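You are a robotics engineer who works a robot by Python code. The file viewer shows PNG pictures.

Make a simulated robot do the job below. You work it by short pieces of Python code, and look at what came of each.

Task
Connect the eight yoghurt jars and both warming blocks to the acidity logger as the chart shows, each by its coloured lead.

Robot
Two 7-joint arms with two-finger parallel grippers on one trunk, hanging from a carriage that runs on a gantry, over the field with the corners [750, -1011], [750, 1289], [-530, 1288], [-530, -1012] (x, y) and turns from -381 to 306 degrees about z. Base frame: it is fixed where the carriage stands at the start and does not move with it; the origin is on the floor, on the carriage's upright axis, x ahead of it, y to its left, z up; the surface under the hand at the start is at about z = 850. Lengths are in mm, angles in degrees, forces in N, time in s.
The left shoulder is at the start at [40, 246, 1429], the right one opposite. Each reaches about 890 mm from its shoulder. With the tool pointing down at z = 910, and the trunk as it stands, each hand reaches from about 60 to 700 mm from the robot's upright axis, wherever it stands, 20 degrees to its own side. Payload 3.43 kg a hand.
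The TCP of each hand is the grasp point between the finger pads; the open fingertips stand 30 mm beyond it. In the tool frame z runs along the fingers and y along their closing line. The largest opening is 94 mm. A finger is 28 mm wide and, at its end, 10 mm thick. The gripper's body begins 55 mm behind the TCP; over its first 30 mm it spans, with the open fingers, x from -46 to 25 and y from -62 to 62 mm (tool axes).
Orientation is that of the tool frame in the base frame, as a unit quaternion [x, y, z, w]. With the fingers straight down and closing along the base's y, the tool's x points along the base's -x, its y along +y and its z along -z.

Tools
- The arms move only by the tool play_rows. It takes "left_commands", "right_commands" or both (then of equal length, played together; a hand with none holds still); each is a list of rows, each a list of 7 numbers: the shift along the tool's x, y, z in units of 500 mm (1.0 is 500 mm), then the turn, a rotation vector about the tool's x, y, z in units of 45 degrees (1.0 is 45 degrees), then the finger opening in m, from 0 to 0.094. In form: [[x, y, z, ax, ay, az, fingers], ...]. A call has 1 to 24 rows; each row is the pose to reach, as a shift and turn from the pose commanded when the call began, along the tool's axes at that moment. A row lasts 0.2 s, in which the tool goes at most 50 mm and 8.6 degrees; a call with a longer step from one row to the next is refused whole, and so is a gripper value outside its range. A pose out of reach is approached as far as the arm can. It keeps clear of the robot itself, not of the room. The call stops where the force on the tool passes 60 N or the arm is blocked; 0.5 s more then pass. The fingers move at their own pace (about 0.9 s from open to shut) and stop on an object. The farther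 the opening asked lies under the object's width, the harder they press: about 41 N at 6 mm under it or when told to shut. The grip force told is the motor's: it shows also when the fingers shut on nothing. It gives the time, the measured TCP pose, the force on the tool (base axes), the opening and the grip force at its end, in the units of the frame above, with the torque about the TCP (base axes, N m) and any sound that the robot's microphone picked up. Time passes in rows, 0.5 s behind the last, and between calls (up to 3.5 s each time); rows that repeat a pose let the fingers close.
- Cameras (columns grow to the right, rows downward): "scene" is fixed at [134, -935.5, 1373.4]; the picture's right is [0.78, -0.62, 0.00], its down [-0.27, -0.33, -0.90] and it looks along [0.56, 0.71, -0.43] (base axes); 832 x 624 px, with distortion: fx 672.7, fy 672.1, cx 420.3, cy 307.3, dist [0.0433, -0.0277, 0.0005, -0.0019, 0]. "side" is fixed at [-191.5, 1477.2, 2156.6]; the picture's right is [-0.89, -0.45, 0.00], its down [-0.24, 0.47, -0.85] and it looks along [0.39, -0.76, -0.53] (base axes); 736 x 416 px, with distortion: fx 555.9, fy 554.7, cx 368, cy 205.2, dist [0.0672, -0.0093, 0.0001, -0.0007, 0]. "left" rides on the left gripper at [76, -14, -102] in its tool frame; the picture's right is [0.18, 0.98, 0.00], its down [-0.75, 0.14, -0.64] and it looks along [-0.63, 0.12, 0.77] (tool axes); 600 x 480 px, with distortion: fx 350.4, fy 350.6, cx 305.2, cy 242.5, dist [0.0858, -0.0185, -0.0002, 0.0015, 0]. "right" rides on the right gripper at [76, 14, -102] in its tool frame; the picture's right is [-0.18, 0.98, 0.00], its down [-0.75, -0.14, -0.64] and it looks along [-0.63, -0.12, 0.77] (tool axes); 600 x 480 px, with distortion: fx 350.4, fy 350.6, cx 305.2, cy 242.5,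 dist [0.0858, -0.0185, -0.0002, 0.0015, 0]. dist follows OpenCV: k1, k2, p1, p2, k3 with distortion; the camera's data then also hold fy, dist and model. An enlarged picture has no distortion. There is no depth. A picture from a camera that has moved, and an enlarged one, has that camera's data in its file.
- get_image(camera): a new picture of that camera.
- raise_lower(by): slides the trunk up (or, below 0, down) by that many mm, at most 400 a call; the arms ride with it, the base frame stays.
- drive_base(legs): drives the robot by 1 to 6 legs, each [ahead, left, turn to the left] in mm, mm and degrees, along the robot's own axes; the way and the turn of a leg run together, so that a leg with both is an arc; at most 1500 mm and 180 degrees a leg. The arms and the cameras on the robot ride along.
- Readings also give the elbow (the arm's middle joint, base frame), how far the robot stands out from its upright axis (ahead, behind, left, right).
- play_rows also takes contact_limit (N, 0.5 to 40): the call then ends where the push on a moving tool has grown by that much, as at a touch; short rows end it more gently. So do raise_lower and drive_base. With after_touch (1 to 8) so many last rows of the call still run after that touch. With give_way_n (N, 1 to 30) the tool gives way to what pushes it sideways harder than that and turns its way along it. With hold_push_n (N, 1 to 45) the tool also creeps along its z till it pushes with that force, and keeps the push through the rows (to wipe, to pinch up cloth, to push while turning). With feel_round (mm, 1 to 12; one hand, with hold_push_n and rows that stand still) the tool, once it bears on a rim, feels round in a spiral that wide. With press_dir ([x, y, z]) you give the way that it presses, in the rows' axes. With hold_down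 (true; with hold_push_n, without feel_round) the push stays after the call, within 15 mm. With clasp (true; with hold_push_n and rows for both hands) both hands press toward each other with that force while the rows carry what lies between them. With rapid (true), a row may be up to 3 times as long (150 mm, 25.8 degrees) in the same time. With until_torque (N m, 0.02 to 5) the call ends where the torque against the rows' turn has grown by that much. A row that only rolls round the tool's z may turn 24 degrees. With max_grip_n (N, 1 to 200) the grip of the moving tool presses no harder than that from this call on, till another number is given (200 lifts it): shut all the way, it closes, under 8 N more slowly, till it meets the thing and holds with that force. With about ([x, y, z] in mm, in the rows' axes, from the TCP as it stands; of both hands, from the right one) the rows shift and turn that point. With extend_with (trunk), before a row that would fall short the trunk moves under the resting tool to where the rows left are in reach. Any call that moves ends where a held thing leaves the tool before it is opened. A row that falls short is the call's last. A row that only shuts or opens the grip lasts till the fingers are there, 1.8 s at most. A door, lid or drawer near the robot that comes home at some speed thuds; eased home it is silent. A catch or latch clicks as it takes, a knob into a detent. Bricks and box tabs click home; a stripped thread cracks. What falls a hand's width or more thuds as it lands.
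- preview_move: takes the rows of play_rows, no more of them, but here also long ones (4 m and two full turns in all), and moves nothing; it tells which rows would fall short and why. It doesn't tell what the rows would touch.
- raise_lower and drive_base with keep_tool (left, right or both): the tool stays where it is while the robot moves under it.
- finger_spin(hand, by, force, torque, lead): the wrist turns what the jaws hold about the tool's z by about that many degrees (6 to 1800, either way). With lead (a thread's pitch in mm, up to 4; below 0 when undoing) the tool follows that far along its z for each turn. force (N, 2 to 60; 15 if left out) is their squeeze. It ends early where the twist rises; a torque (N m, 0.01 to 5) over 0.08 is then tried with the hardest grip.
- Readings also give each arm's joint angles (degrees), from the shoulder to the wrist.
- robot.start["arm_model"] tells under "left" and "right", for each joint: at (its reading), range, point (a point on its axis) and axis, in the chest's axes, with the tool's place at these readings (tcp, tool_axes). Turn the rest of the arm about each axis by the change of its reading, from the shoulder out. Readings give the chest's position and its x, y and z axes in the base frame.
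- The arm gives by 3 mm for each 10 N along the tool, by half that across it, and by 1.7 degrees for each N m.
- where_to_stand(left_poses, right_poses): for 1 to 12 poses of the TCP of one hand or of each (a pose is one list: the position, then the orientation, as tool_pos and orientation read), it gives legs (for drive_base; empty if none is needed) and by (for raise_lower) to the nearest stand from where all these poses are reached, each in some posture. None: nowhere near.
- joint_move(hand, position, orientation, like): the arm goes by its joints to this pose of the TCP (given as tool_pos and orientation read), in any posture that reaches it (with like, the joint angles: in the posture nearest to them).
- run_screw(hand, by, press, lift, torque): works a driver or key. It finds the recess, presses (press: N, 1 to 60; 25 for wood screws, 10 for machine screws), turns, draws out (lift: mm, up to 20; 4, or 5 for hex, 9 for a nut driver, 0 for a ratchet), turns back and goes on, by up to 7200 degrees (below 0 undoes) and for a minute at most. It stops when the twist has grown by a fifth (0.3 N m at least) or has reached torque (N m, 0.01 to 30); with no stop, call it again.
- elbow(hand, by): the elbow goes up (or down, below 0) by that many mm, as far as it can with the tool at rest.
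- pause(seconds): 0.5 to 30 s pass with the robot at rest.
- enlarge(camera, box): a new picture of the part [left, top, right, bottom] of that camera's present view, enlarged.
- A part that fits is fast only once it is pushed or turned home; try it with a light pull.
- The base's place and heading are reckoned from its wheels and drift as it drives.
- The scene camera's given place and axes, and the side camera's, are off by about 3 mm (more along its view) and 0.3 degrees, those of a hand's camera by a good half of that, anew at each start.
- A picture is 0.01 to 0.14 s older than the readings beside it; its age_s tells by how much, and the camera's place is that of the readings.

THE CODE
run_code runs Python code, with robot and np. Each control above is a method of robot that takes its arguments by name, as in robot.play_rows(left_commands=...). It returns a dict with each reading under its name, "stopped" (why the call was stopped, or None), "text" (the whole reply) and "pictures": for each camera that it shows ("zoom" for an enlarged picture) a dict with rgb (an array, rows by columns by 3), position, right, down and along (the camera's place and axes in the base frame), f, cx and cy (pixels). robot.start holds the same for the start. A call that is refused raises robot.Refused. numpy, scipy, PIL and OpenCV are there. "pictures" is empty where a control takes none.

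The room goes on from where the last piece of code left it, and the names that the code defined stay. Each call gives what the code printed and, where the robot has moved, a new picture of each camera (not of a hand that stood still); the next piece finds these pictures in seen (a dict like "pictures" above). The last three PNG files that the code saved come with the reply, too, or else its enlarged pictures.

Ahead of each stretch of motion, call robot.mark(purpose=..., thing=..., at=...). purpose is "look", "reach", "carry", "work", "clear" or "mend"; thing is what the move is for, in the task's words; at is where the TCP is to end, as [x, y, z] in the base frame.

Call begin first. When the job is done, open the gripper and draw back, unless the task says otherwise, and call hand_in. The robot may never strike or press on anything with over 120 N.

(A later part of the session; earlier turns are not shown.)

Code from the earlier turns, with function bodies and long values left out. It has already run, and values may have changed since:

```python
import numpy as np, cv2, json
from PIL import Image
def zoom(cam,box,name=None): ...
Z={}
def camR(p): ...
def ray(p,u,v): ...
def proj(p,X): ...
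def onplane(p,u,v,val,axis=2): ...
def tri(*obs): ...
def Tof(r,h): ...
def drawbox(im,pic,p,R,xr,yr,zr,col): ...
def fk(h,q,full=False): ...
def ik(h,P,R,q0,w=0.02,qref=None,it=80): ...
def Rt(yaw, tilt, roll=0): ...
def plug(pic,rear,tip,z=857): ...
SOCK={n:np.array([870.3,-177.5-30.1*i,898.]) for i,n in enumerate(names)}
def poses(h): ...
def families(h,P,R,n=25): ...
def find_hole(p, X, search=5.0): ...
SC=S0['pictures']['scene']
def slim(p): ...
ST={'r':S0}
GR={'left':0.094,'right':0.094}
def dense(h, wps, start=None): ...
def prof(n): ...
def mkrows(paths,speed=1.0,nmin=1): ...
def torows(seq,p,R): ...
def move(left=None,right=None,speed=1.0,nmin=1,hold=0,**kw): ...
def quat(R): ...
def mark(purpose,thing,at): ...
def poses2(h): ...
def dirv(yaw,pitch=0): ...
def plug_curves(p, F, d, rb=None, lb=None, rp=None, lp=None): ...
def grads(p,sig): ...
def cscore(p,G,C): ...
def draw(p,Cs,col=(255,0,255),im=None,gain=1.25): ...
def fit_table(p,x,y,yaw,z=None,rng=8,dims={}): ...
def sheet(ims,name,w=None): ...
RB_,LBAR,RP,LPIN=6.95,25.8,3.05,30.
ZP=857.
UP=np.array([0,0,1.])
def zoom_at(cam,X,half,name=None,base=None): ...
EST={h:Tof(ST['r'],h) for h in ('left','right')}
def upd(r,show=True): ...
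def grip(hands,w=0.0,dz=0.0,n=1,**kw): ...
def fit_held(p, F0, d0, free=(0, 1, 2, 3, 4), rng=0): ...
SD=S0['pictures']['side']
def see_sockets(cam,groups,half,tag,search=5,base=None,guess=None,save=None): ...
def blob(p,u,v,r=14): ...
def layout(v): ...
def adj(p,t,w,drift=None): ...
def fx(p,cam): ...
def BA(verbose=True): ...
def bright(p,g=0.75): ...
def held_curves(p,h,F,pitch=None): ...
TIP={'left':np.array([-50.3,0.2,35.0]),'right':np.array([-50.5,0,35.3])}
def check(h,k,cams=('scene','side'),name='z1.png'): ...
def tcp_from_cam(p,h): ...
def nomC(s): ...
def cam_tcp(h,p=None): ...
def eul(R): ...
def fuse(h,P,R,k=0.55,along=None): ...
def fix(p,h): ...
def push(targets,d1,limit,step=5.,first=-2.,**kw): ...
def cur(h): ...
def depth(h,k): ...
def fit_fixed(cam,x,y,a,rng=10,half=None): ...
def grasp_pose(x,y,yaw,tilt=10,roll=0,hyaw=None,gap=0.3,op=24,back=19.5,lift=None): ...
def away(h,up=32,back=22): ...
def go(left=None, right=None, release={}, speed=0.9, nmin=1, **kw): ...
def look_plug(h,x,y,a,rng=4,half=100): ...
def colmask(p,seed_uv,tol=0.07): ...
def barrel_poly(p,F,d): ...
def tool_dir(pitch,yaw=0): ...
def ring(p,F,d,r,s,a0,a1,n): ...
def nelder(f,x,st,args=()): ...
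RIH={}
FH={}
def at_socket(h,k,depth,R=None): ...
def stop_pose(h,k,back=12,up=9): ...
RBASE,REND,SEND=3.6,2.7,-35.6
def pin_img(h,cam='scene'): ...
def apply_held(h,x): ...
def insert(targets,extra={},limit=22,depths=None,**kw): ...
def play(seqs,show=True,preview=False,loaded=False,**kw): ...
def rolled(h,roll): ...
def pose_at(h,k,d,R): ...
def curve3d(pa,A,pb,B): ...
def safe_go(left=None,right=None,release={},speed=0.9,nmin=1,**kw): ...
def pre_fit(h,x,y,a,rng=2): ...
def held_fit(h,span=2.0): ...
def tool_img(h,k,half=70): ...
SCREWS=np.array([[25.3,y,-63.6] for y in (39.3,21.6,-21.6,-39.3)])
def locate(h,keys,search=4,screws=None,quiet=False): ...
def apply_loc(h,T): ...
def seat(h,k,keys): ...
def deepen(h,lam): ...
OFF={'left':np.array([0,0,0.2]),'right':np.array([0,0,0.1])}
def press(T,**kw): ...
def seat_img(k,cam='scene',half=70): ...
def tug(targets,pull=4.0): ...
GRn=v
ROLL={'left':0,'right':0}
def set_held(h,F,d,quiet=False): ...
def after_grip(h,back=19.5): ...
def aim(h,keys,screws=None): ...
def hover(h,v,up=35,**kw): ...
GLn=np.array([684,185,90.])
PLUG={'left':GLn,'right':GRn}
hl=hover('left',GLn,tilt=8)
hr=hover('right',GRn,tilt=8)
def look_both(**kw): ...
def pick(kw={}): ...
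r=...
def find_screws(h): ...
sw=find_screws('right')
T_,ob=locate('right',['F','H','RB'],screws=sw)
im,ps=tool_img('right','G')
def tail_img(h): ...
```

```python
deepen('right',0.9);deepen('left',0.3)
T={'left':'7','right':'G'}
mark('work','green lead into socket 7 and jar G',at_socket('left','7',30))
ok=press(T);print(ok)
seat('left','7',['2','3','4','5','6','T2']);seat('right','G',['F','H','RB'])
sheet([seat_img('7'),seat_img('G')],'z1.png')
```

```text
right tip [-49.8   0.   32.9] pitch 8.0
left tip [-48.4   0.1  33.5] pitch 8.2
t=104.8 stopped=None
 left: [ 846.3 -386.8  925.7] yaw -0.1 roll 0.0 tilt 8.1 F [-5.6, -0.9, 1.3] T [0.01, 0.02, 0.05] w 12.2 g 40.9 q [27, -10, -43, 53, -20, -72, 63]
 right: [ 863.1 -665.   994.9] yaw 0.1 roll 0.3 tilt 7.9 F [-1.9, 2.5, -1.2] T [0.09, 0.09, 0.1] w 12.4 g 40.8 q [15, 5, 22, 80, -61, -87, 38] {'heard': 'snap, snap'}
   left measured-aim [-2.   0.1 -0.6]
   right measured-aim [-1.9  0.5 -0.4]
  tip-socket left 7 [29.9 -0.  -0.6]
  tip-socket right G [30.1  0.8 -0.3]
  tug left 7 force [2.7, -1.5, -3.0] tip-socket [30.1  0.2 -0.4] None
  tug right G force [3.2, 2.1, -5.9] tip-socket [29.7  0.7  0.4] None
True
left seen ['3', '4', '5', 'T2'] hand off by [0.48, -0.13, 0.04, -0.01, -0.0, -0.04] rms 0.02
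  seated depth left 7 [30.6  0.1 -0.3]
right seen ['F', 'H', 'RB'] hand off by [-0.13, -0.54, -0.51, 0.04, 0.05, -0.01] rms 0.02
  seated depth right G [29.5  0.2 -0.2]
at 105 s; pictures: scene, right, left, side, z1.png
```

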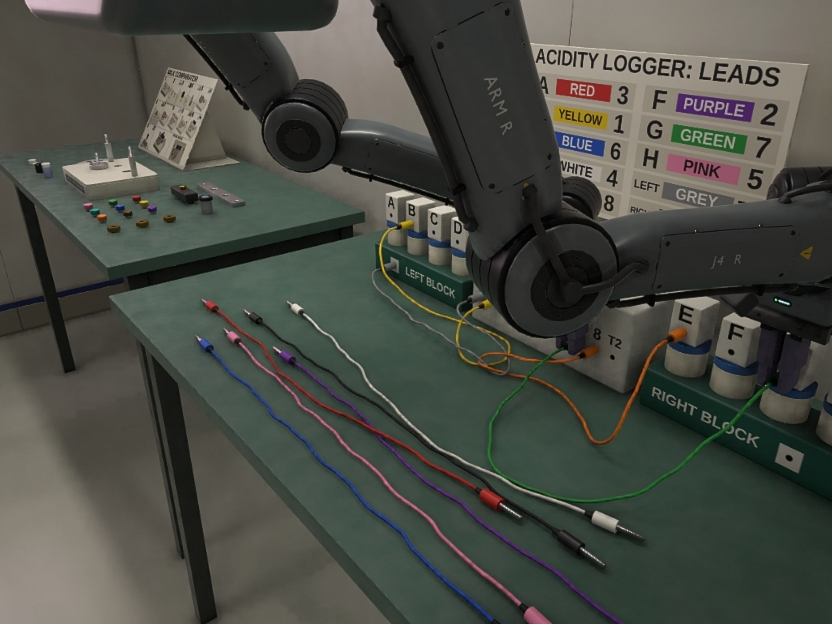

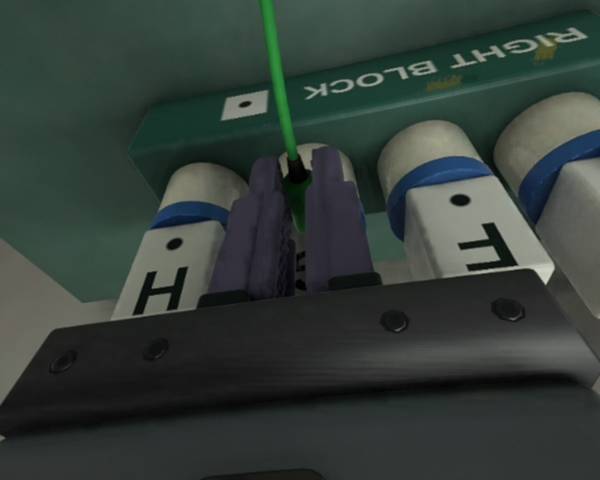

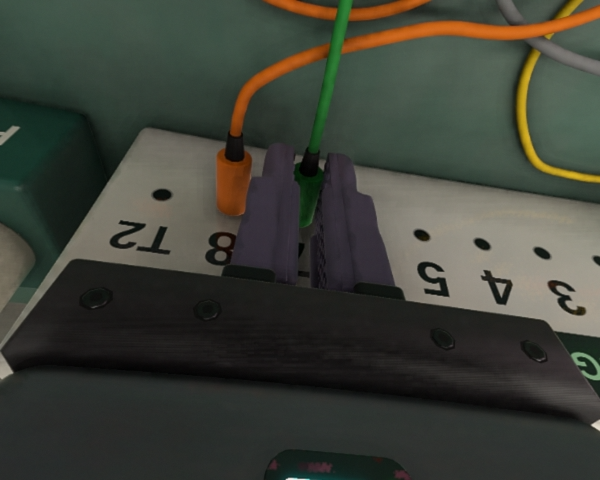

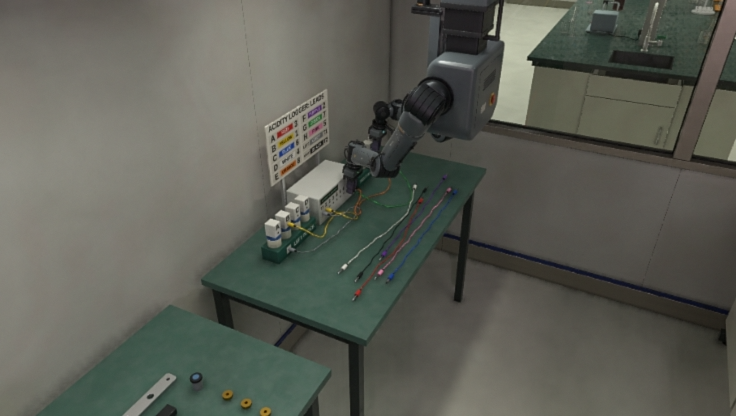

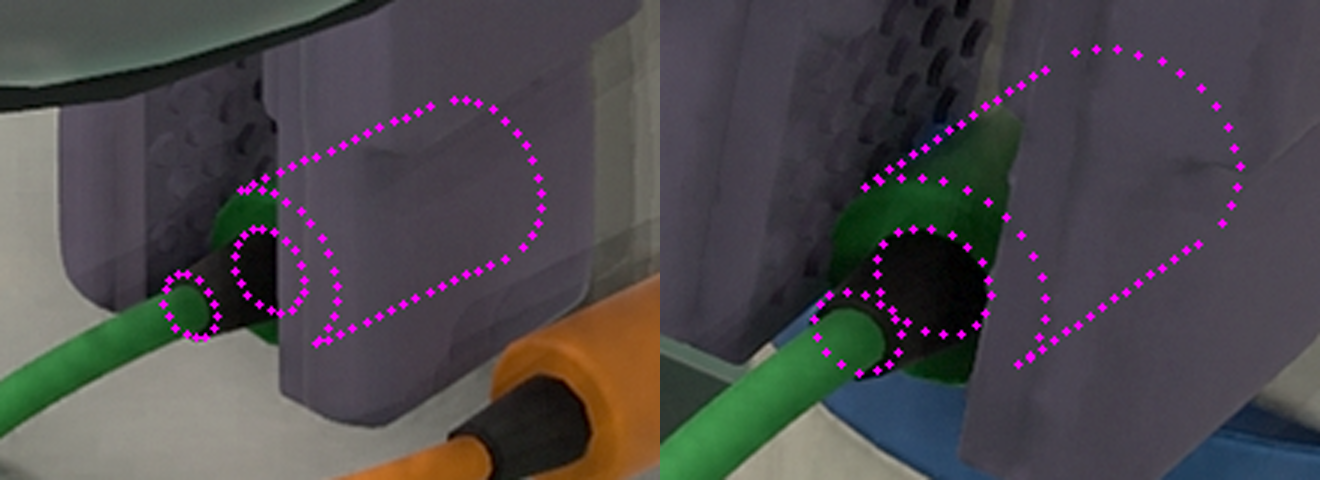

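```python
SCf=fix(SC,'scene')
g=onplane(SCf,616,527,ZP);v,im,p=fit_fixed('scene',g[0],g[1],-72,rng=6,half=110);print('white R',v);WR=v
v,im2,p=fit_fixed('scene',636,66,90,rng=8);print('white L',v);WL=v
Image.fromarray(im).save('z1.png')
Image.fromarray(bright(fix(zoom('scene',[400,380,640,560]),'scene'))).save('z2.png')
sheet([seat_img('8'),im2[150:480,200:640]],'z3.png')
```

```text
white R [ 641.1 -630.7  -74.2]
white L [639.6  63.9  87.6]
at 105 s; pictures: z1.png, z2.png, z3.png
```

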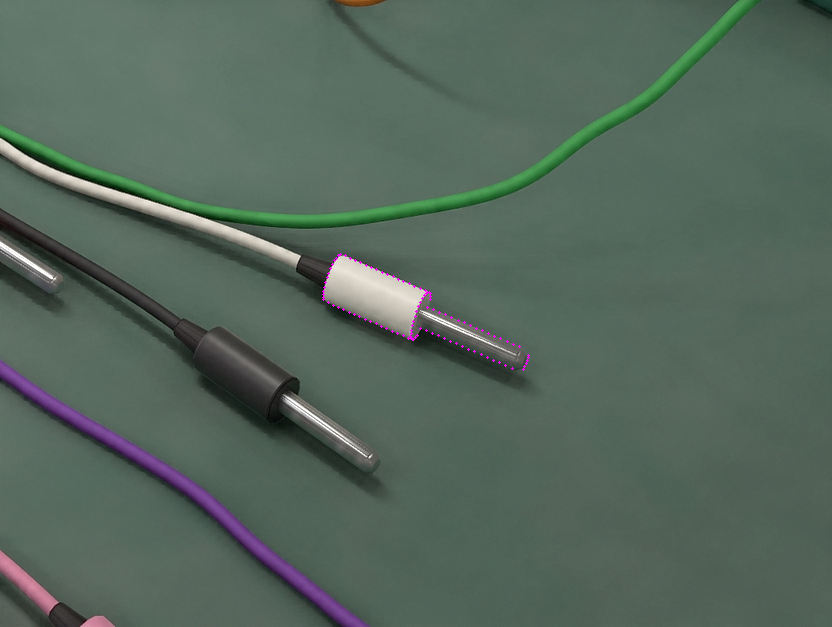

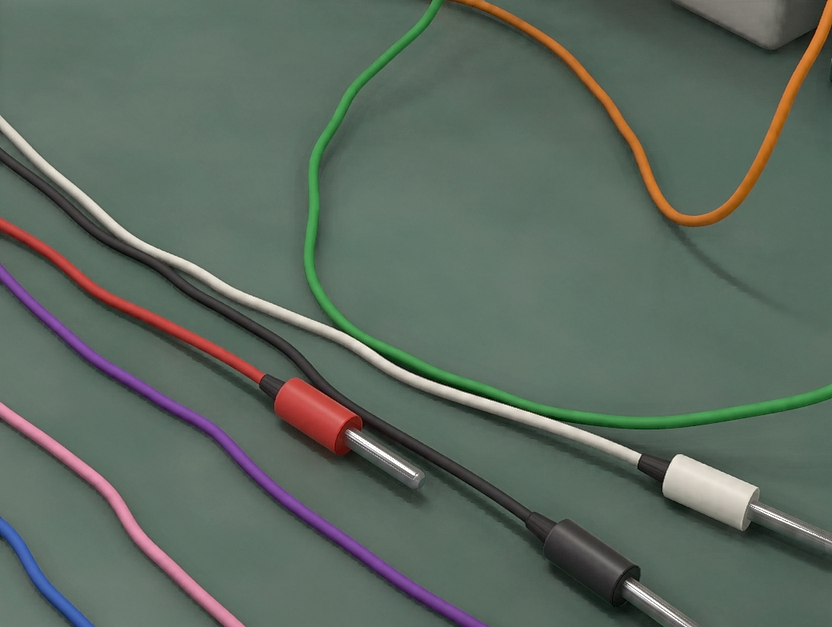

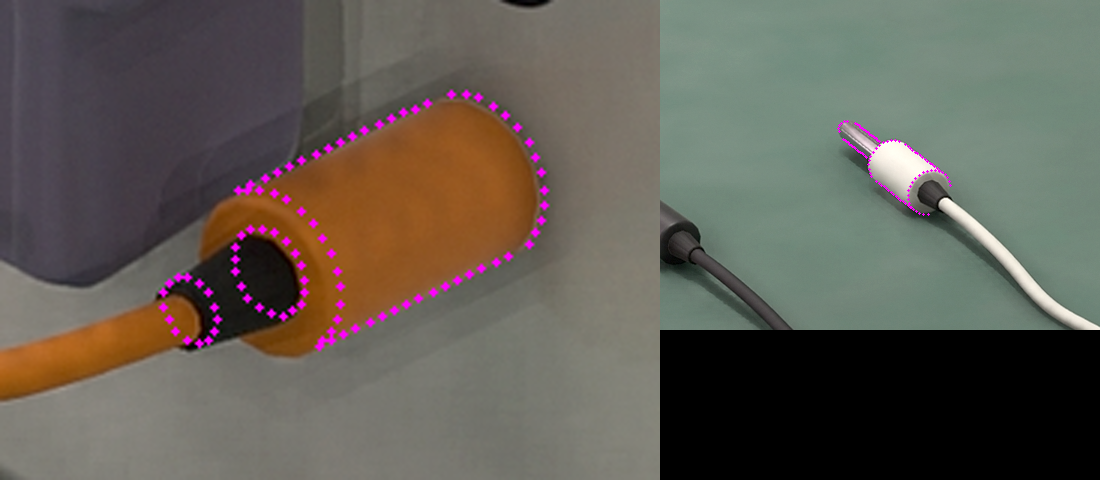

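```python
def gap(k,cam='scene',half=70):
    p=zoom_at(cam,SOCK[k]+[-15,0,0],half,base={'scene':SC,'side':SD}.get(cam));d=np.array([1.,0,0]);G=grads(p,1.0)
    def curves(x):
        F=SOCK[k]+[-x[0],x[1],x[2]];C=plug_curves(p,F,d,rb=6.75)
        return C[:2]+[C[4],ring(p,F,d,RBASE,-LBAR,-80,80,12),ring(p,F,d,2.1,SEND,-80,80,10)]
    f=lambda x:-cscore(p,G,curves(x))+0.3*(x[1]**2+x[2]**2)
    b=min([(f((a,0,c)),a,0,c) for a in np.arange(-1,4.1,.25) for c in (-.3,0,.3)]);x,sc=nelder(f,b[1:],[.2,.1,.1])
    u,v=np.clip(proj(p,SOCK[k]+[-18,0,0]),[110,80],[p['rgb'].shape[1]-110,p['rgb'].shape[0]-80]).astype(int)
    im=cv2.resize(bright(p)[v-80:v+80,u-110:u+110],None,fx=2.2,fy=2.2,interpolation=cv2.INTER_CUBIC)
    for c in curves(x):
        for q in proj(p,c): cv2.circle(im,tuple(np.round((q-[u-110,v-80]+.5)*2.2).astype(int)),1,(255,0,255),-1)
    print(k,cam,'gap',np.round(x,2).tolist(),'score',round(-sc,2));return im
ims=[gap(k) for k in ['8','E','B','LB']]+[gap('8','left',70),gap('1'),gap('T1')]
ims.append(np.zeros_like(ims[0]))
Image.fromarray(np.vstack([np.hstack(ims[:4]),np.hstack(ims[4:])])).save('z1.png')
```

```text
8 scene gap [1.18, -0.13, -0.03] score 5.98
E scene gap [0.41, -0.13, -0.03] score 5.95
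B scene gap [0.8, -0.16, -0.25] score 7.59
LB scene gap [-0.14, -0.09, -0.05] score 6.66
8 left gap [1.51, 0.37, 0.13] score 4.27
1 scene gap [0.17, -0.1, -0.09] score 5.78
T1 scene gap [0.22, -0.1, -0.07] score 6.16
at 105 s; pictures: z1.png
```

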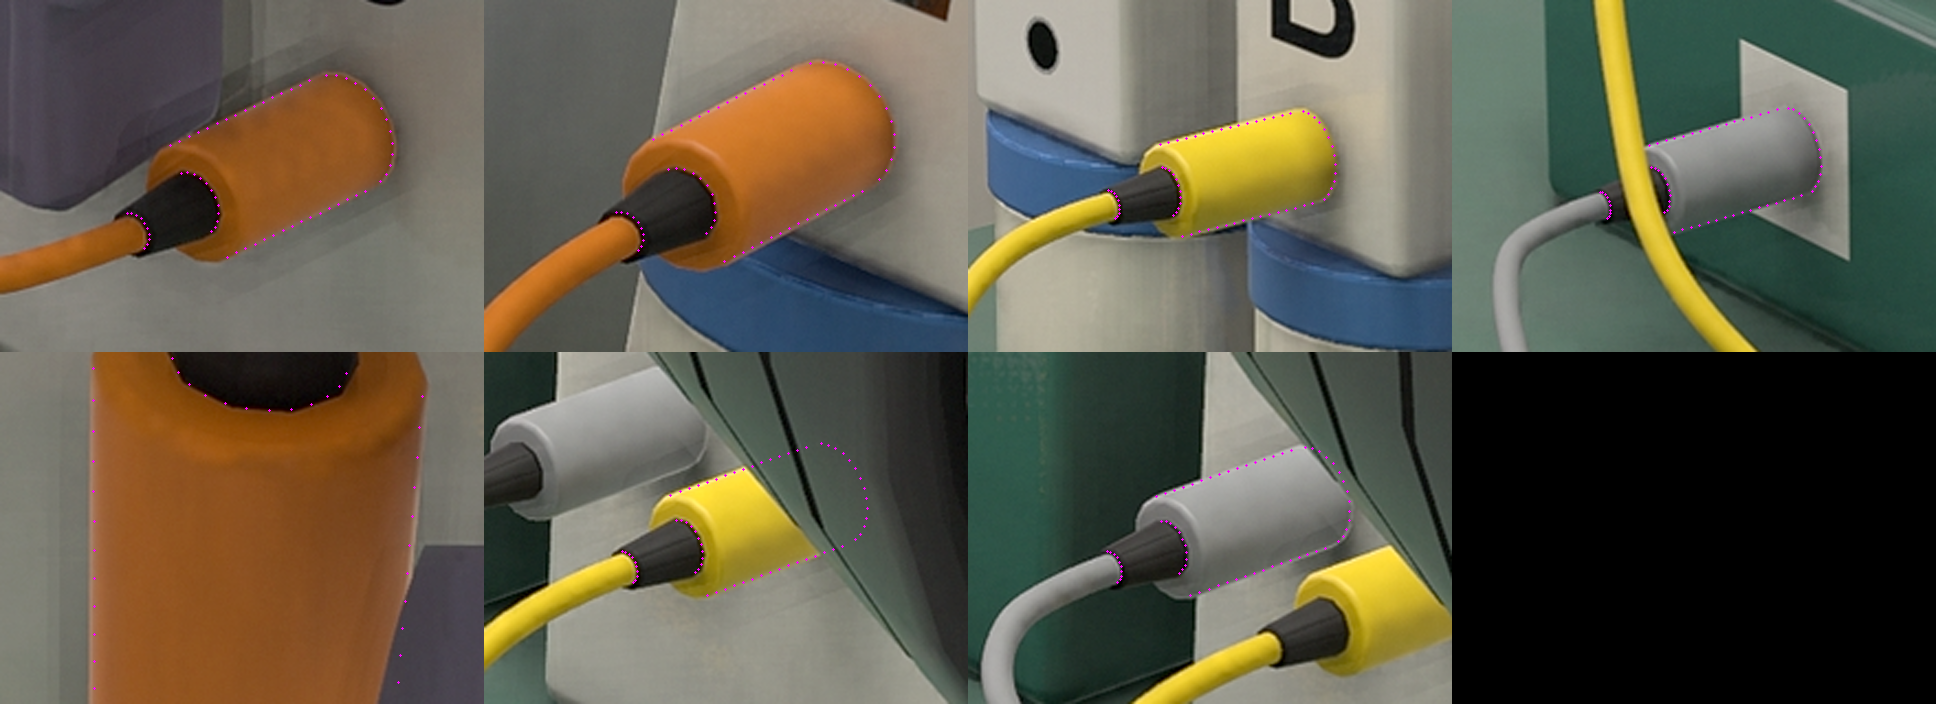

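```python
def pose_at(h,k,d,R,g=0.0):
    # the arm's give is not even: lift the aim with the push so that the pin is not loaded sideways
    dz=0.33*(d-30) if d>24 and LOADED[0] else 0
    return (SOCK[k]+OFF[h]+[d,0,dz]-R@TIP[h],R,g)
LOADED=[False]
PLUG={'left':WL,'right':WR}
hr=hover('right',WR,tilt=8)
P8=at_socket('left','8',29.0);R8=RIH['left'];pl=cur('left')[0]
mark('mend','orange lead in socket 8',P8)
r=safe_go(left=[(pl+[0,0,19],R8),(P8+[0,8,23],R8),(P8+[0,0,15],R8),(P8,R8)],right=away('right',26,22)+[([740,-640,1000],Rt(-45,8),0.024),(hr[0]+[8,0,25],hr[1],0.026),(*hr,0.026)],release={'left':0.020,'right':0.021},speed=0.8)
if r and np.linalg.norm(r['left_force'])<3:
    T_,ob=locate('left',['3','4','5','6','T2']);apply_loc('left',T_);print(depth('left','8'))
    v,im,p=look_plug('right',*WR);print(v);PLUG['right']=v
    P,R=EST['left'];sheet([bright(zoom_at('left',P+R@[-10,0,26],100)),im],'z1.png')
```

```text
t=110.5 stopped=None
 left: [ 848.4 -416.6  926. ] yaw -0.0 roll 0.0 tilt 8.5 F [-0.7, -0.1, 0.0] T [0.02, 0.02, 0.01] w 20.2 g 0.0 q [30, -14, -45, 46, -17, -70, 63]
 right: [ 632.8 -610.7  916.6] yaw -74.4 roll -0.0 tilt 7.9 F [-0.2, -0.7, -0.2] T [-0.01, 0.03, 0.02] w 25.4 g 0.0 q [-25, 15, -1, 108, -32, -80, 112] 
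   left measured-aim [ 2.5 -0.3  0.2]
   right measured-aim [-1.9 -1.4 -0.1]
left seen ['4', '5', '6'] hand off by [0.68, -0.38, -0.46, -0.0, -0.0, -0.03] rms 0.03
[31.1 -0.6 -0.1]
[ 643.9 -627.4  -74.4]
at 110 s; pictures: scene, right, left, side, z1.png
```

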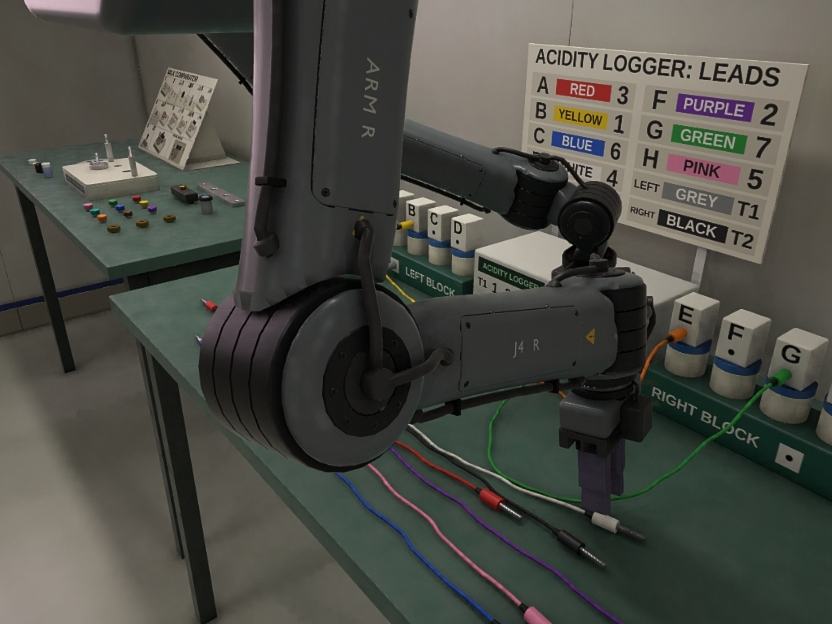

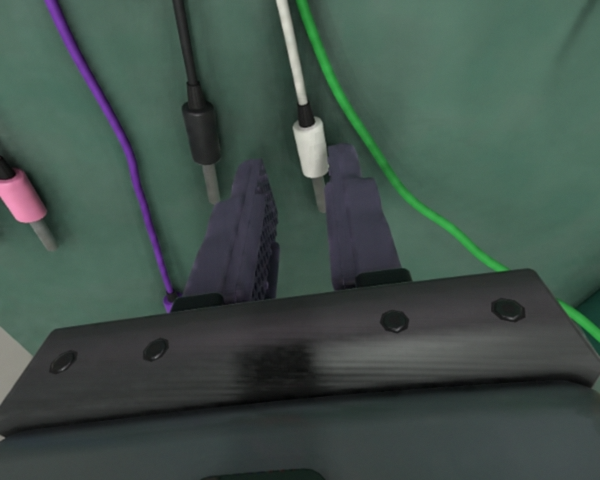

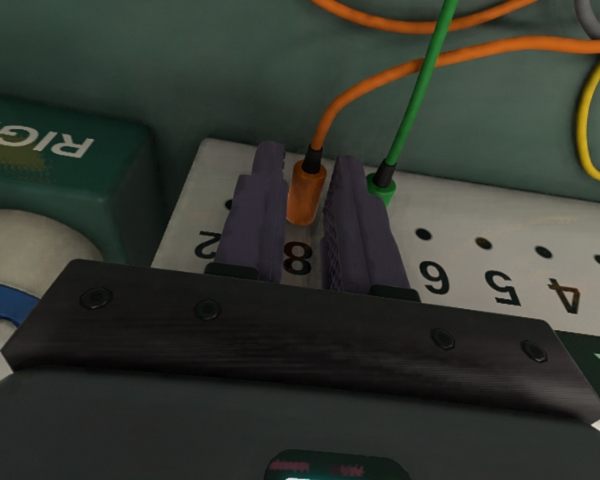

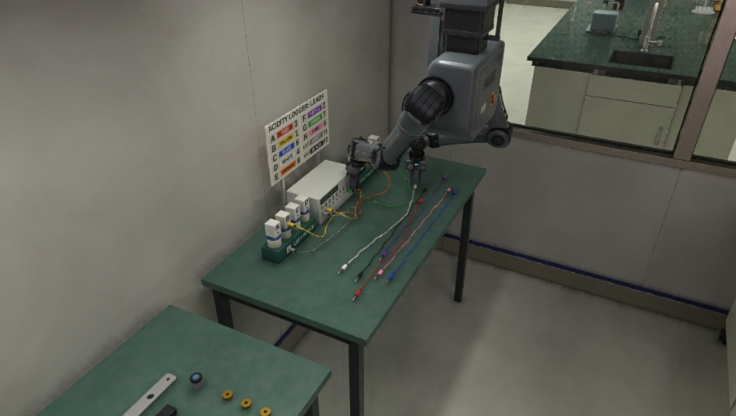

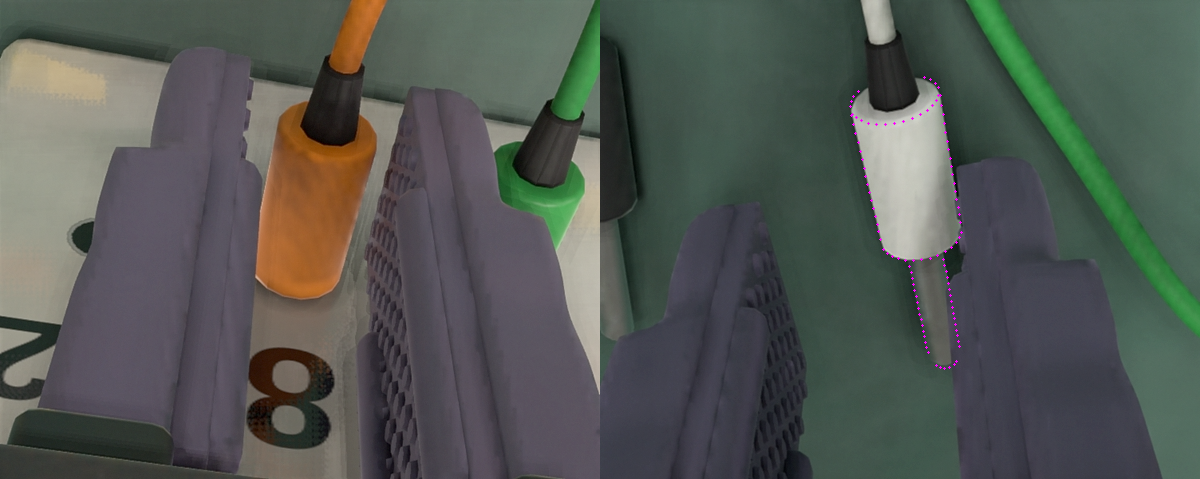

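```python
P0=at_socket('left','8',29.8);R8=RIH['left']
play({'left':[(P0,R8,0.020),(P0,R8,0.0)]},show=False)
r=play({'left':[(P0+[d,0,0.33*max(0,d-1.2)],R8,0.0) for d in (3,5.5,7.5,8.5,8.5,2)]},loaded=True,contact_limit=25)
T_,ob=locate('left',['3','4','5','6','T2']);print(T_[0]+T_[1]@TIP['left']-SOCK['8'])
E0=EST['left'];EST['left']=T_
P,R=T_;p=zoom_at('left',P+R@[-3,0,24],60);F=SOCK['8'];d=np.array([1.,0,0])
Image.fromarray(draw(p,[ring(p,F,d,6.8,0,-70,70,41),ring(p,F,d,RBASE,-LBAR,-60,60,20)],im=bright(p))).save('z1.png')
```

```text
t=113.1 stopped=None
 left: [ 846.2 -416.   927.3] yaw -0.1 roll 0.1 tilt 8.0 F [-2.6, -0.2, 0.3] T [0.01, 0.1, -0.06] w 12.5 g 41.1 q [30, -14, -44, 47, -17, -71, 62]
 right: [ 632.7 -610.3  918.1] yaw -74.2 roll -0.2 tilt 7.8 F [-0.6, -0.6, 0.6] T [0.0, 0.0, 0.0] w 25.4 g 0.1 q [-25, 15, -1, 108, -32, -80, 112] 
   left measured-aim [-2.5  0.9  0. ]
left seen ['4', '5', '6', 'T2'] hand off by [0.5, -0.67, -0.52, -0.02, -0.0, -0.05] rms 0.03
[29.7  0.1 -0.3]
at 113 s; pictures: scene, left, side, z1.png
```

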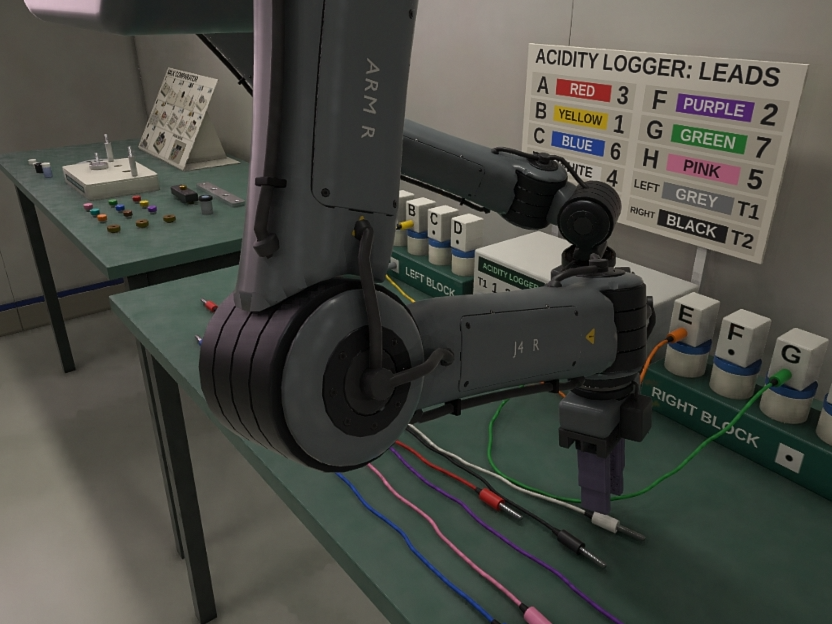

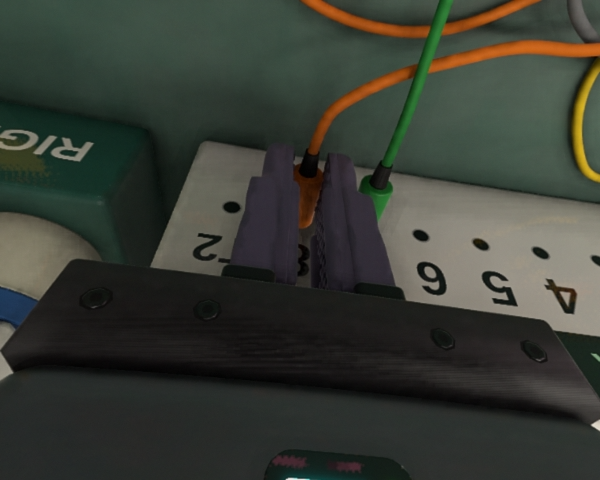

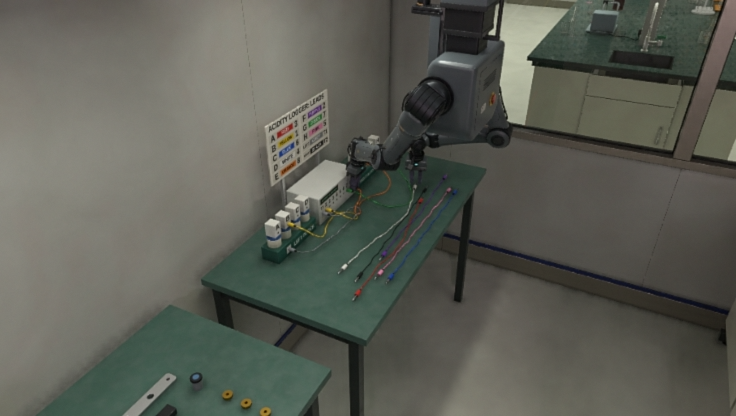

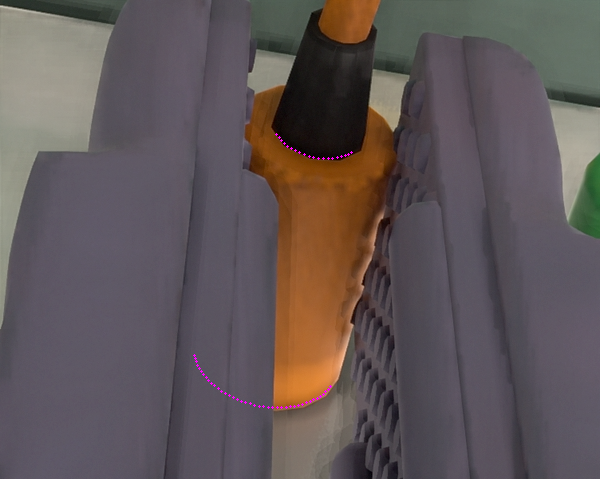

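```python
def seat(h,k,keys):
    T,ob=locate(h,keys)
    if T is None: return None
    EST[h]=T;P,R=T;p=zoom_at(h,P+R@[-3,0,24],60);d=np.array([1.,0,0]);G=grads(p,2.0)
    f=lambda g:-cscore(p,G,[ring(p,SOCK[k]-[g,0,0],d,RBASE,-LBAR,-60,60,20)])
    gs=np.arange(-2,4,.1);g=gs[np.argmin([f(x) for x in gs])]
    print('  seat',h,k,'gap',round(g,1),'tip-socket',depth(h,k));F=SOCK[k]
    return draw(p,[ring(p,F,d,6.8,0,-70,70,41),ring(p,F,d,RBASE,-LBAR,-60,60,20)],im=bright(p))[:,130:470]
hl=hover('left',WL,tilt=8)
mark('reach','white lead',hl[0]-35*UP)
r=safe_go(left=away('left',38,22)+[([745,-260,985],Rt(25,8),0.024),([650,-20,960],Rt(80,8),0.026),(*hl,0.026)],release={'left':0.020})
if r:
    v,im,p=look_plug('left',*WL);print(v);PLUG['left']=v
    v,im2,p2=look_plug('right',*PLUG['right']);print(v);PLUG['right']=v
    sheet([im,im2],'z1.png')
    ps=zoom_at('scene',[650,-600,ZP],90,base=SC);Image.fromarray(bright(ps)).save('z2.png')
    for q in [(375,10),(410,70),(450,135),(500,200),(560,275)]: print(onplane(p2,*q,853),onplane(p2,*q,865))
```

```text
t=117.7 stopped=None
 left: [635.8  41.3 917.9] yaw 87.7 roll 0.2 tilt 7.8 F [0.2, 0.0, 0.3] T [-0.04, -0.01, 0.0] w 26.4 g 0.1 q [-25, 3, 10, 107, 3, -82, 78]
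 right: [ 632.9 -610.3  918.1] yaw -74.2 roll -0.2 tilt 7.8 F [-0.7, -1.0, -0.6] T [0.01, 0.0, 0.04] w 25.4 g 0.1 q [-25, 15, -1, 108, -32, -80, 112] 
   left measured-aim [-1.9  0.4  1.7]
[642.2  65.2  86.1]
[ 643.4 -628.2  -74.5]
[ 650.1 -586.9  853. ] [ 648.2 -581.6  865. ]
[ 657.  -595.6  853. ] [ 654.5 -589.6  865. ]
[ 665.5 -605.9  853. ] [ 662.3 -599.2  865. ]
[ 676.6 -617.3  853. ] [ 672.5 -609.6  865. ]
[ 691.4 -632.   853. ] [ 686.2 -623.2  865. ]
at 118 s; pictures: scene, left, side, z1.png, z2.png
```

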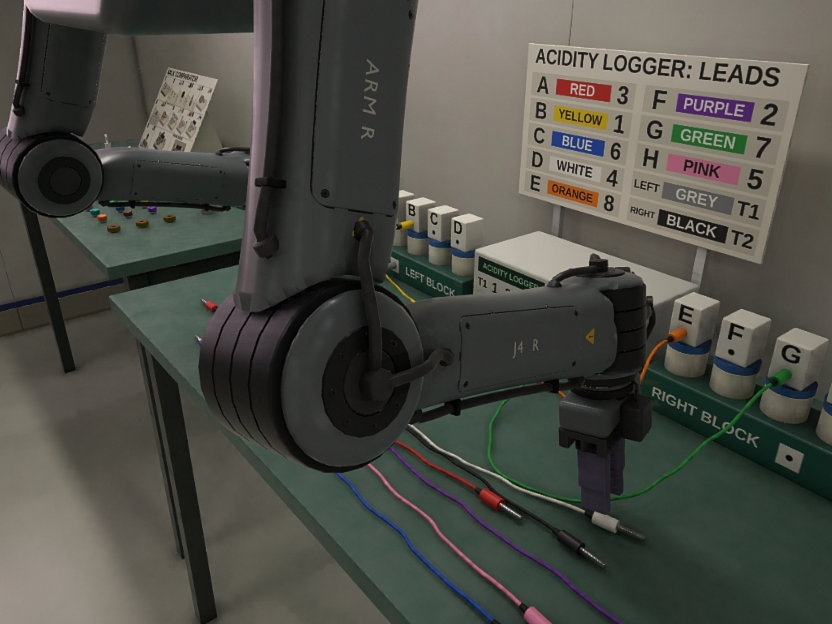

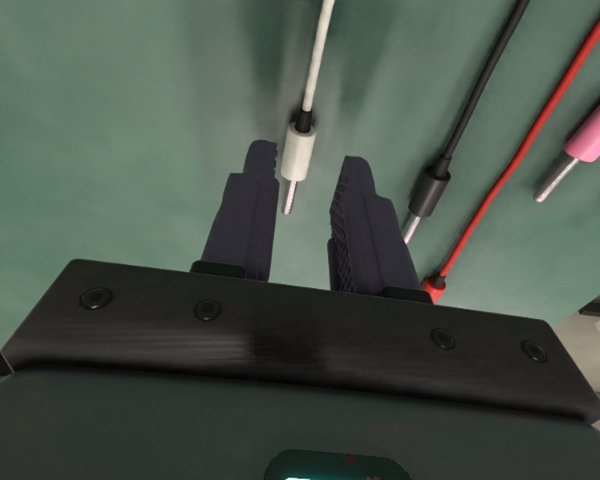

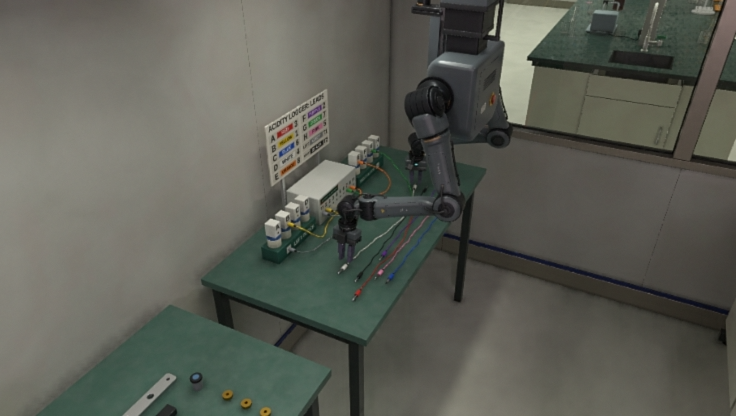

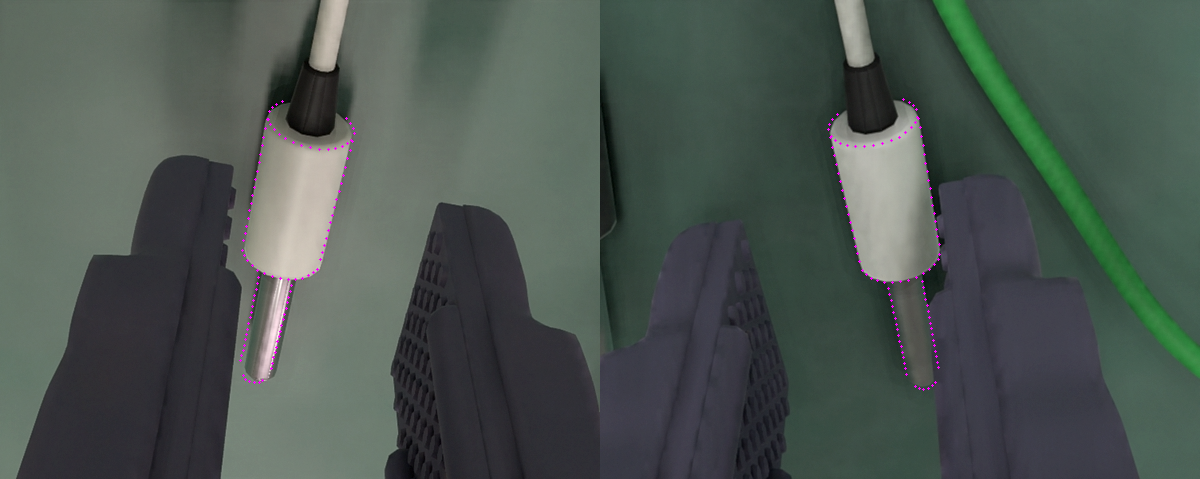

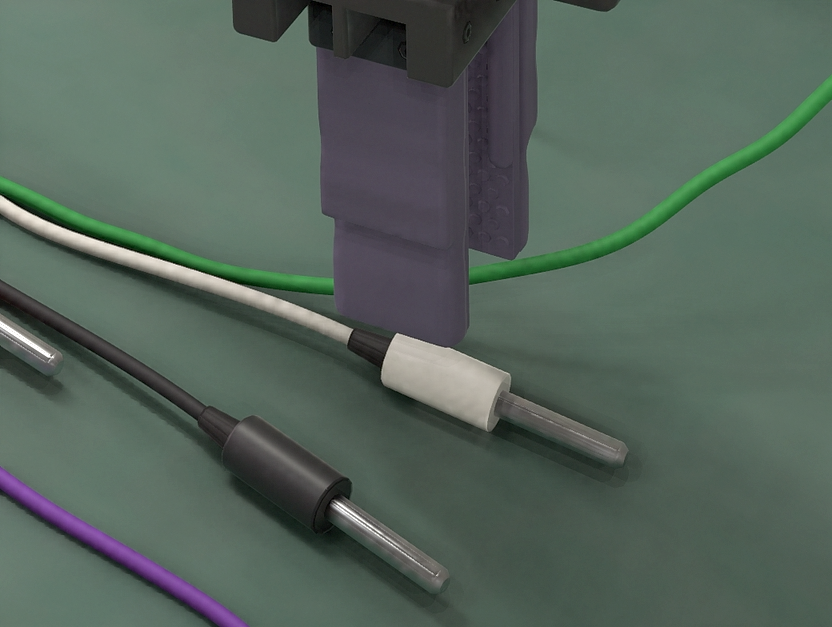

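```python
def pick(kw={}):
    g={h:grasp_pose(*PLUG[h],**({'tilt':8,'gap':0.0,'back':20}|kw.get(h,{}))) for h in PLUG}
    for h in kw:
        if 'op' in kw[h]: GR[h]=kw[h]['op']/1000
    r=move(**{h:[(g[h][0]+18*UP,g[h][1]),(g[h][0],g[h][1])] for h in g},nmin=7,contact_limit=5)
    if r['stopped'] and max(EST[h][0][2]-g[h][0][2] for h in g)>1.5:
        print('stopped early',{h:EST[h][0]-g[h][0] for h in g});return False
    return True
def close_up():
    grip(list(PLUG),0.0,show=False);print('widths',{h:ST['r'][h+'_width'] for h in PLUG})
    sheet([after_grip(h,20) for h in PLUG],'z1.png')
    return all(11<ST['r'][h+'_width']<13.6 for h in PLUG)
def after_grip(h,back=19.5):
    P,R=EST[h];t=(ZP-1.0-P[2])/R[2,2];pitch=np.degrees(np.arcsin(-R[2,0]/np.hypot(R[2,0],R[2,2])))
    set_held(h,np.array([0,0,t])+(back+1)*tool_dir(pitch),tool_dir(pitch),True)
    x,im=held_fit(h,3.0);b=x[1]+(1.2 if h=='right' else 0);apply_held(h,(x[0]+0.15*x[1],0));deepen(h,0.6*b);return im
def fingers_img():
    sheet([bright(zoom_at(h,EST[h][0]+EST[h][1]@[-8,0,26],110)) for h in PLUG],'z2.png')
ok=pick({'right':{'op':19,'roll':4}})
fingers_img()
```

```text
t=119.9 stopped=None
 left: [639.8  42.2 881.5] yaw 85.9 roll 0.0 tilt 8.2 F [-0.5, 0.7, 1.6] T [-0.01, 0.02, -0.03] w 26.5 g 0.0 q [-24, 5, 9, 100, -1, -76, 82]
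 right: [ 635.7 -605.8  884.6] yaw -74.7 roll 4.0 tilt 7.9 F [-0.3, -0.9, 0.5] T [-0.02, -0.03, -0.01] w 19.2 g 0.2 q [-24, 23, -10, 103, -23, -70, 116] 
   left measured-aim [-0.6  0.9  0.2]
   right measured-aim [0.  0.9 1.6]
at 120 s; pictures: scene, right, left, side, z2.png
```

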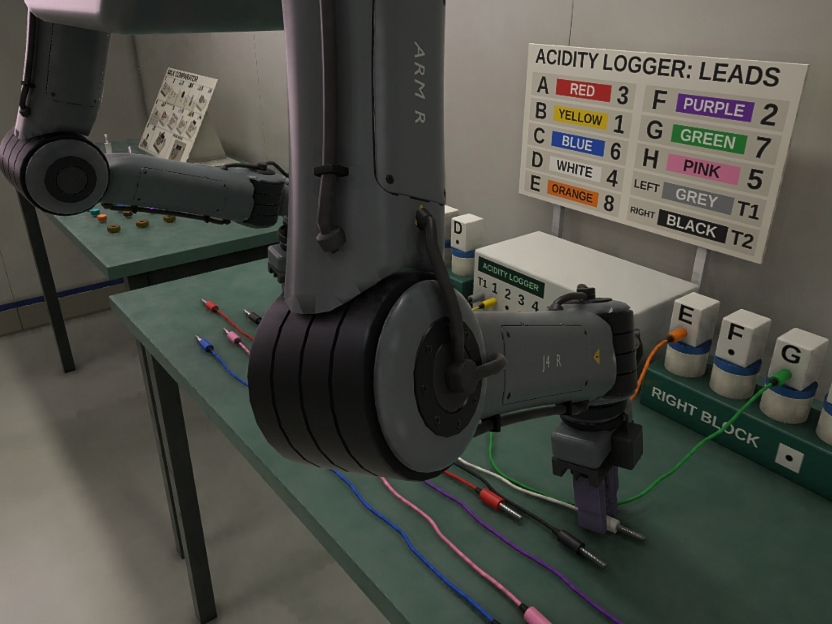

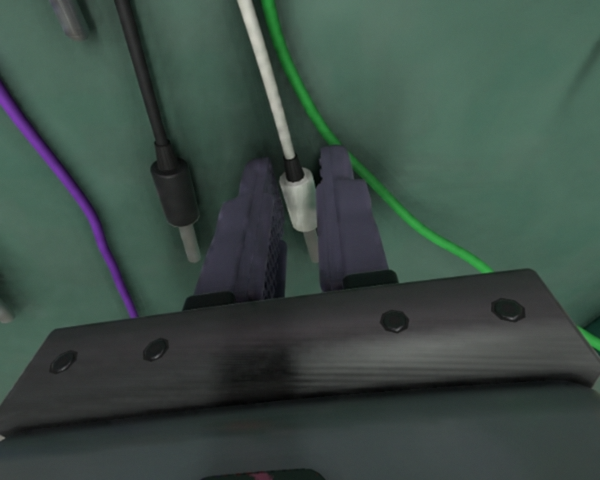

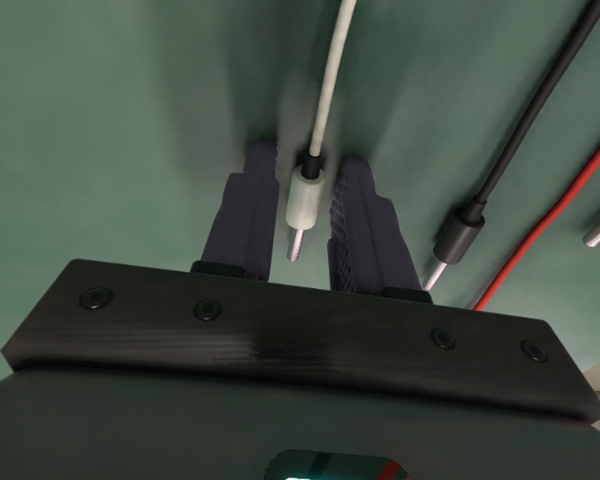

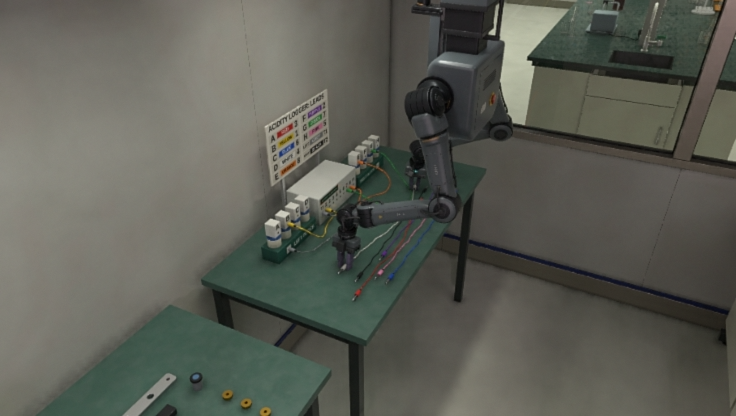

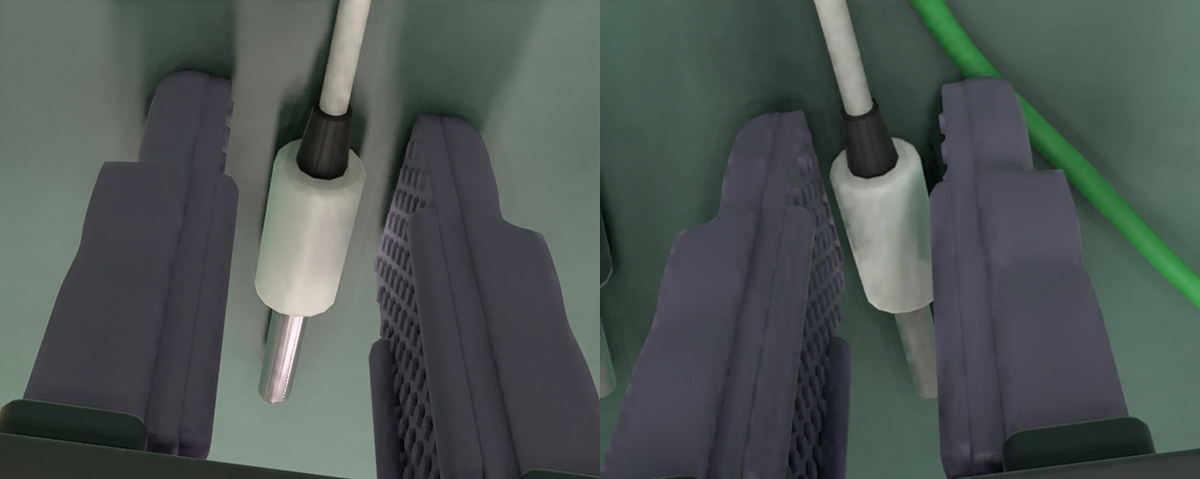

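```python
def close_up(dz={}):
    s={h:([(cur(h)[0]+dz.get(h,0)*UP,cur(h)[1],GR[h])] if dz else [])+[(cur(h)[0]+dz.get(h,0)*UP,cur(h)[1],0.0)] for h in PLUG}
    r=play(s,show=False);print('widths',{h:(r[h+'_width'],r[h+'_force']) for h in PLUG})
    sheet([after_grip(h,20) for h in PLUG],'z1.png')
    return all(11<r[h+'_width']<13.6 for h in PLUG)
def aim2(h,keys):
    sw=None
    try:
        p,uv=find_screws(h)
        if LASTSC[0]>2.3: sw=(p,uv)
    except Exception as e: print(e)
    return aim(h,keys,screws=sw)
LASTSC=[0]
def find_screws(h):
    P,R=EST[h];p=zoom_at('scene',P+R@[0,0,-25],70,base=SC);G=grads(p,1.0);a=np.linspace(0,2*np.pi,20,endpoint=False)
    rings=[P+(s+np.c_[0*a-0.3,2.45*np.cos(a),2.45*np.sin(a)])@R.T for s in SCREWS];C=camR(p)
    sc=[(-cscore(p,G,[c+C[:,0]*u+C[:,1]*v for c in rings]),u,v) for u in np.arange(-3,3.1,.4) for v in np.arange(-3,3.1,.4)]
    x,f=nelder(lambda x:-cscore(p,G,[c+C[:,0]*x[0]+C[:,1]*x[1] for c in rings]),min(sc)[1:],[.2,.2])
    LASTSC[0]=f/np.median([s[0] for s in sc])
    print(h,'screws shifted by',np.round(x,2).tolist(),'contrast',round(LASTSC[0],2))
    return p,[proj(p,P+R@s+C[:,0]*x[0]+C[:,1]*x[1]) for s in SCREWS]
def views():
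    rows=[]
    for h in PLUG: rows.append(np.hstack([IM[h],pin_img(h),tail_img(h)[10:490]]))
    Image.fromarray(np.vstack(rows)).save('z2.png')
if close_up({'right':-0.8}):
    pl,Rl=cur('left');pr,Rr_=cur('right');a=stop_pose('left','D');b=stop_pose('right','4')
    mark('carry','white lead to jar D and socket 4',a[0])
    r=safe_go(left=[(pl+[2,-3,22],Rl),([690,-10,960],Rt(55,8)),([765,-65,995],Rt(20,8)),(a[0]+[-18,4,0],Rt(3,8)),a],
         right=[(pr+[-2,4,22],Rr_),([680,-500,960],Rt(-45,8)),([745,-370,970],Rt(-15,8)),(b[0]+[-16,-10,16],b[1]),b],speed=0.8)
    if r:
        IM={'left':aim2('left',['A','C','2','3']),'right':aim2('right',['2','3','5','6','T2'])};views()
```

```text
widths {'left': (12.6, [0.2, 0.9, -1.7]), 'right': (12.5, [1.1, 0.2, 2.5])}
left held shift -1.04 pitch -0.17
left tip [-49.4   0.1  33.1] pitch 8.1
left tip [-49.4   0.1  33. ] pitch 8.1
right held shift -0.26 pitch -1.25
right tip [-50.1   0.   35. ] pitch 8.0
right tip [-50.   0.  35.] pitch 8.0
t=124.6 stopped=None
 left: [ 821.7  -91.2 1004.8] yaw -0.0 roll -0.2 tilt 8.1 F [-1.1, -0.4, 0.2] T [0.0, -0.05, -0.01] w 12.5 g 41.3 q [2, -2, 5, 98, -34, -92, 29]
 right: [ 803.3 -297.5  938.4] yaw 0.1 roll 0.2 tilt 7.8 F [1.2, 0.0, -0.8] T [0.03, 0.0, 0.03] w 12.5 g 40.7 q [21, 0, -42, 70, -43, -76, 83] 
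   left measured-aim [-0.4  0.1  0.1]
   right measured-aim [0.8 0.2 0.3]
left screws shifted by [0.16, 0.29] contrast 3.05
left seen ['2'] hand off by [0.39, 0.28, -0.41, 0.01, -0.0, 0.01] rms 0.0
left held shift 0.08 pitch -0.59
right screws shifted by [0.1, 0.05] contrast 2.42
right seen ['2', 'T2'] hand off by [-0.67, -0.31, 0.14, 0.02, 0.09, 0.07] rms 0.03
right held shift -0.2 pitch 0.62
Traceback (most recent call last):
  File "code80", line 33, in <module>
    IM={'left':aim2('left',['A','C','2','3']),'right':aim2('right',['2','3','5','6','T2'])};views()
                                                                                            ~~~~~^^
  File "code80", line 25, in views
    for h in PLUG: rows.append(np.hstack([IM[h],pin_img(h),tail_img(h)[10:490]]))
                               ~~~~~~~~~^^^^^^^^^^^^^^^^^^^^^^^^^^^^^^^^^^^^^^^^
ValueError: all the input array dimensions except for the concatenation axis must match exactly, but along dimension 0, the array at index 0 has size 479 and the array at index 1 has size 480
at 125 s; pictures: scene, right, left, side, z1.png
```

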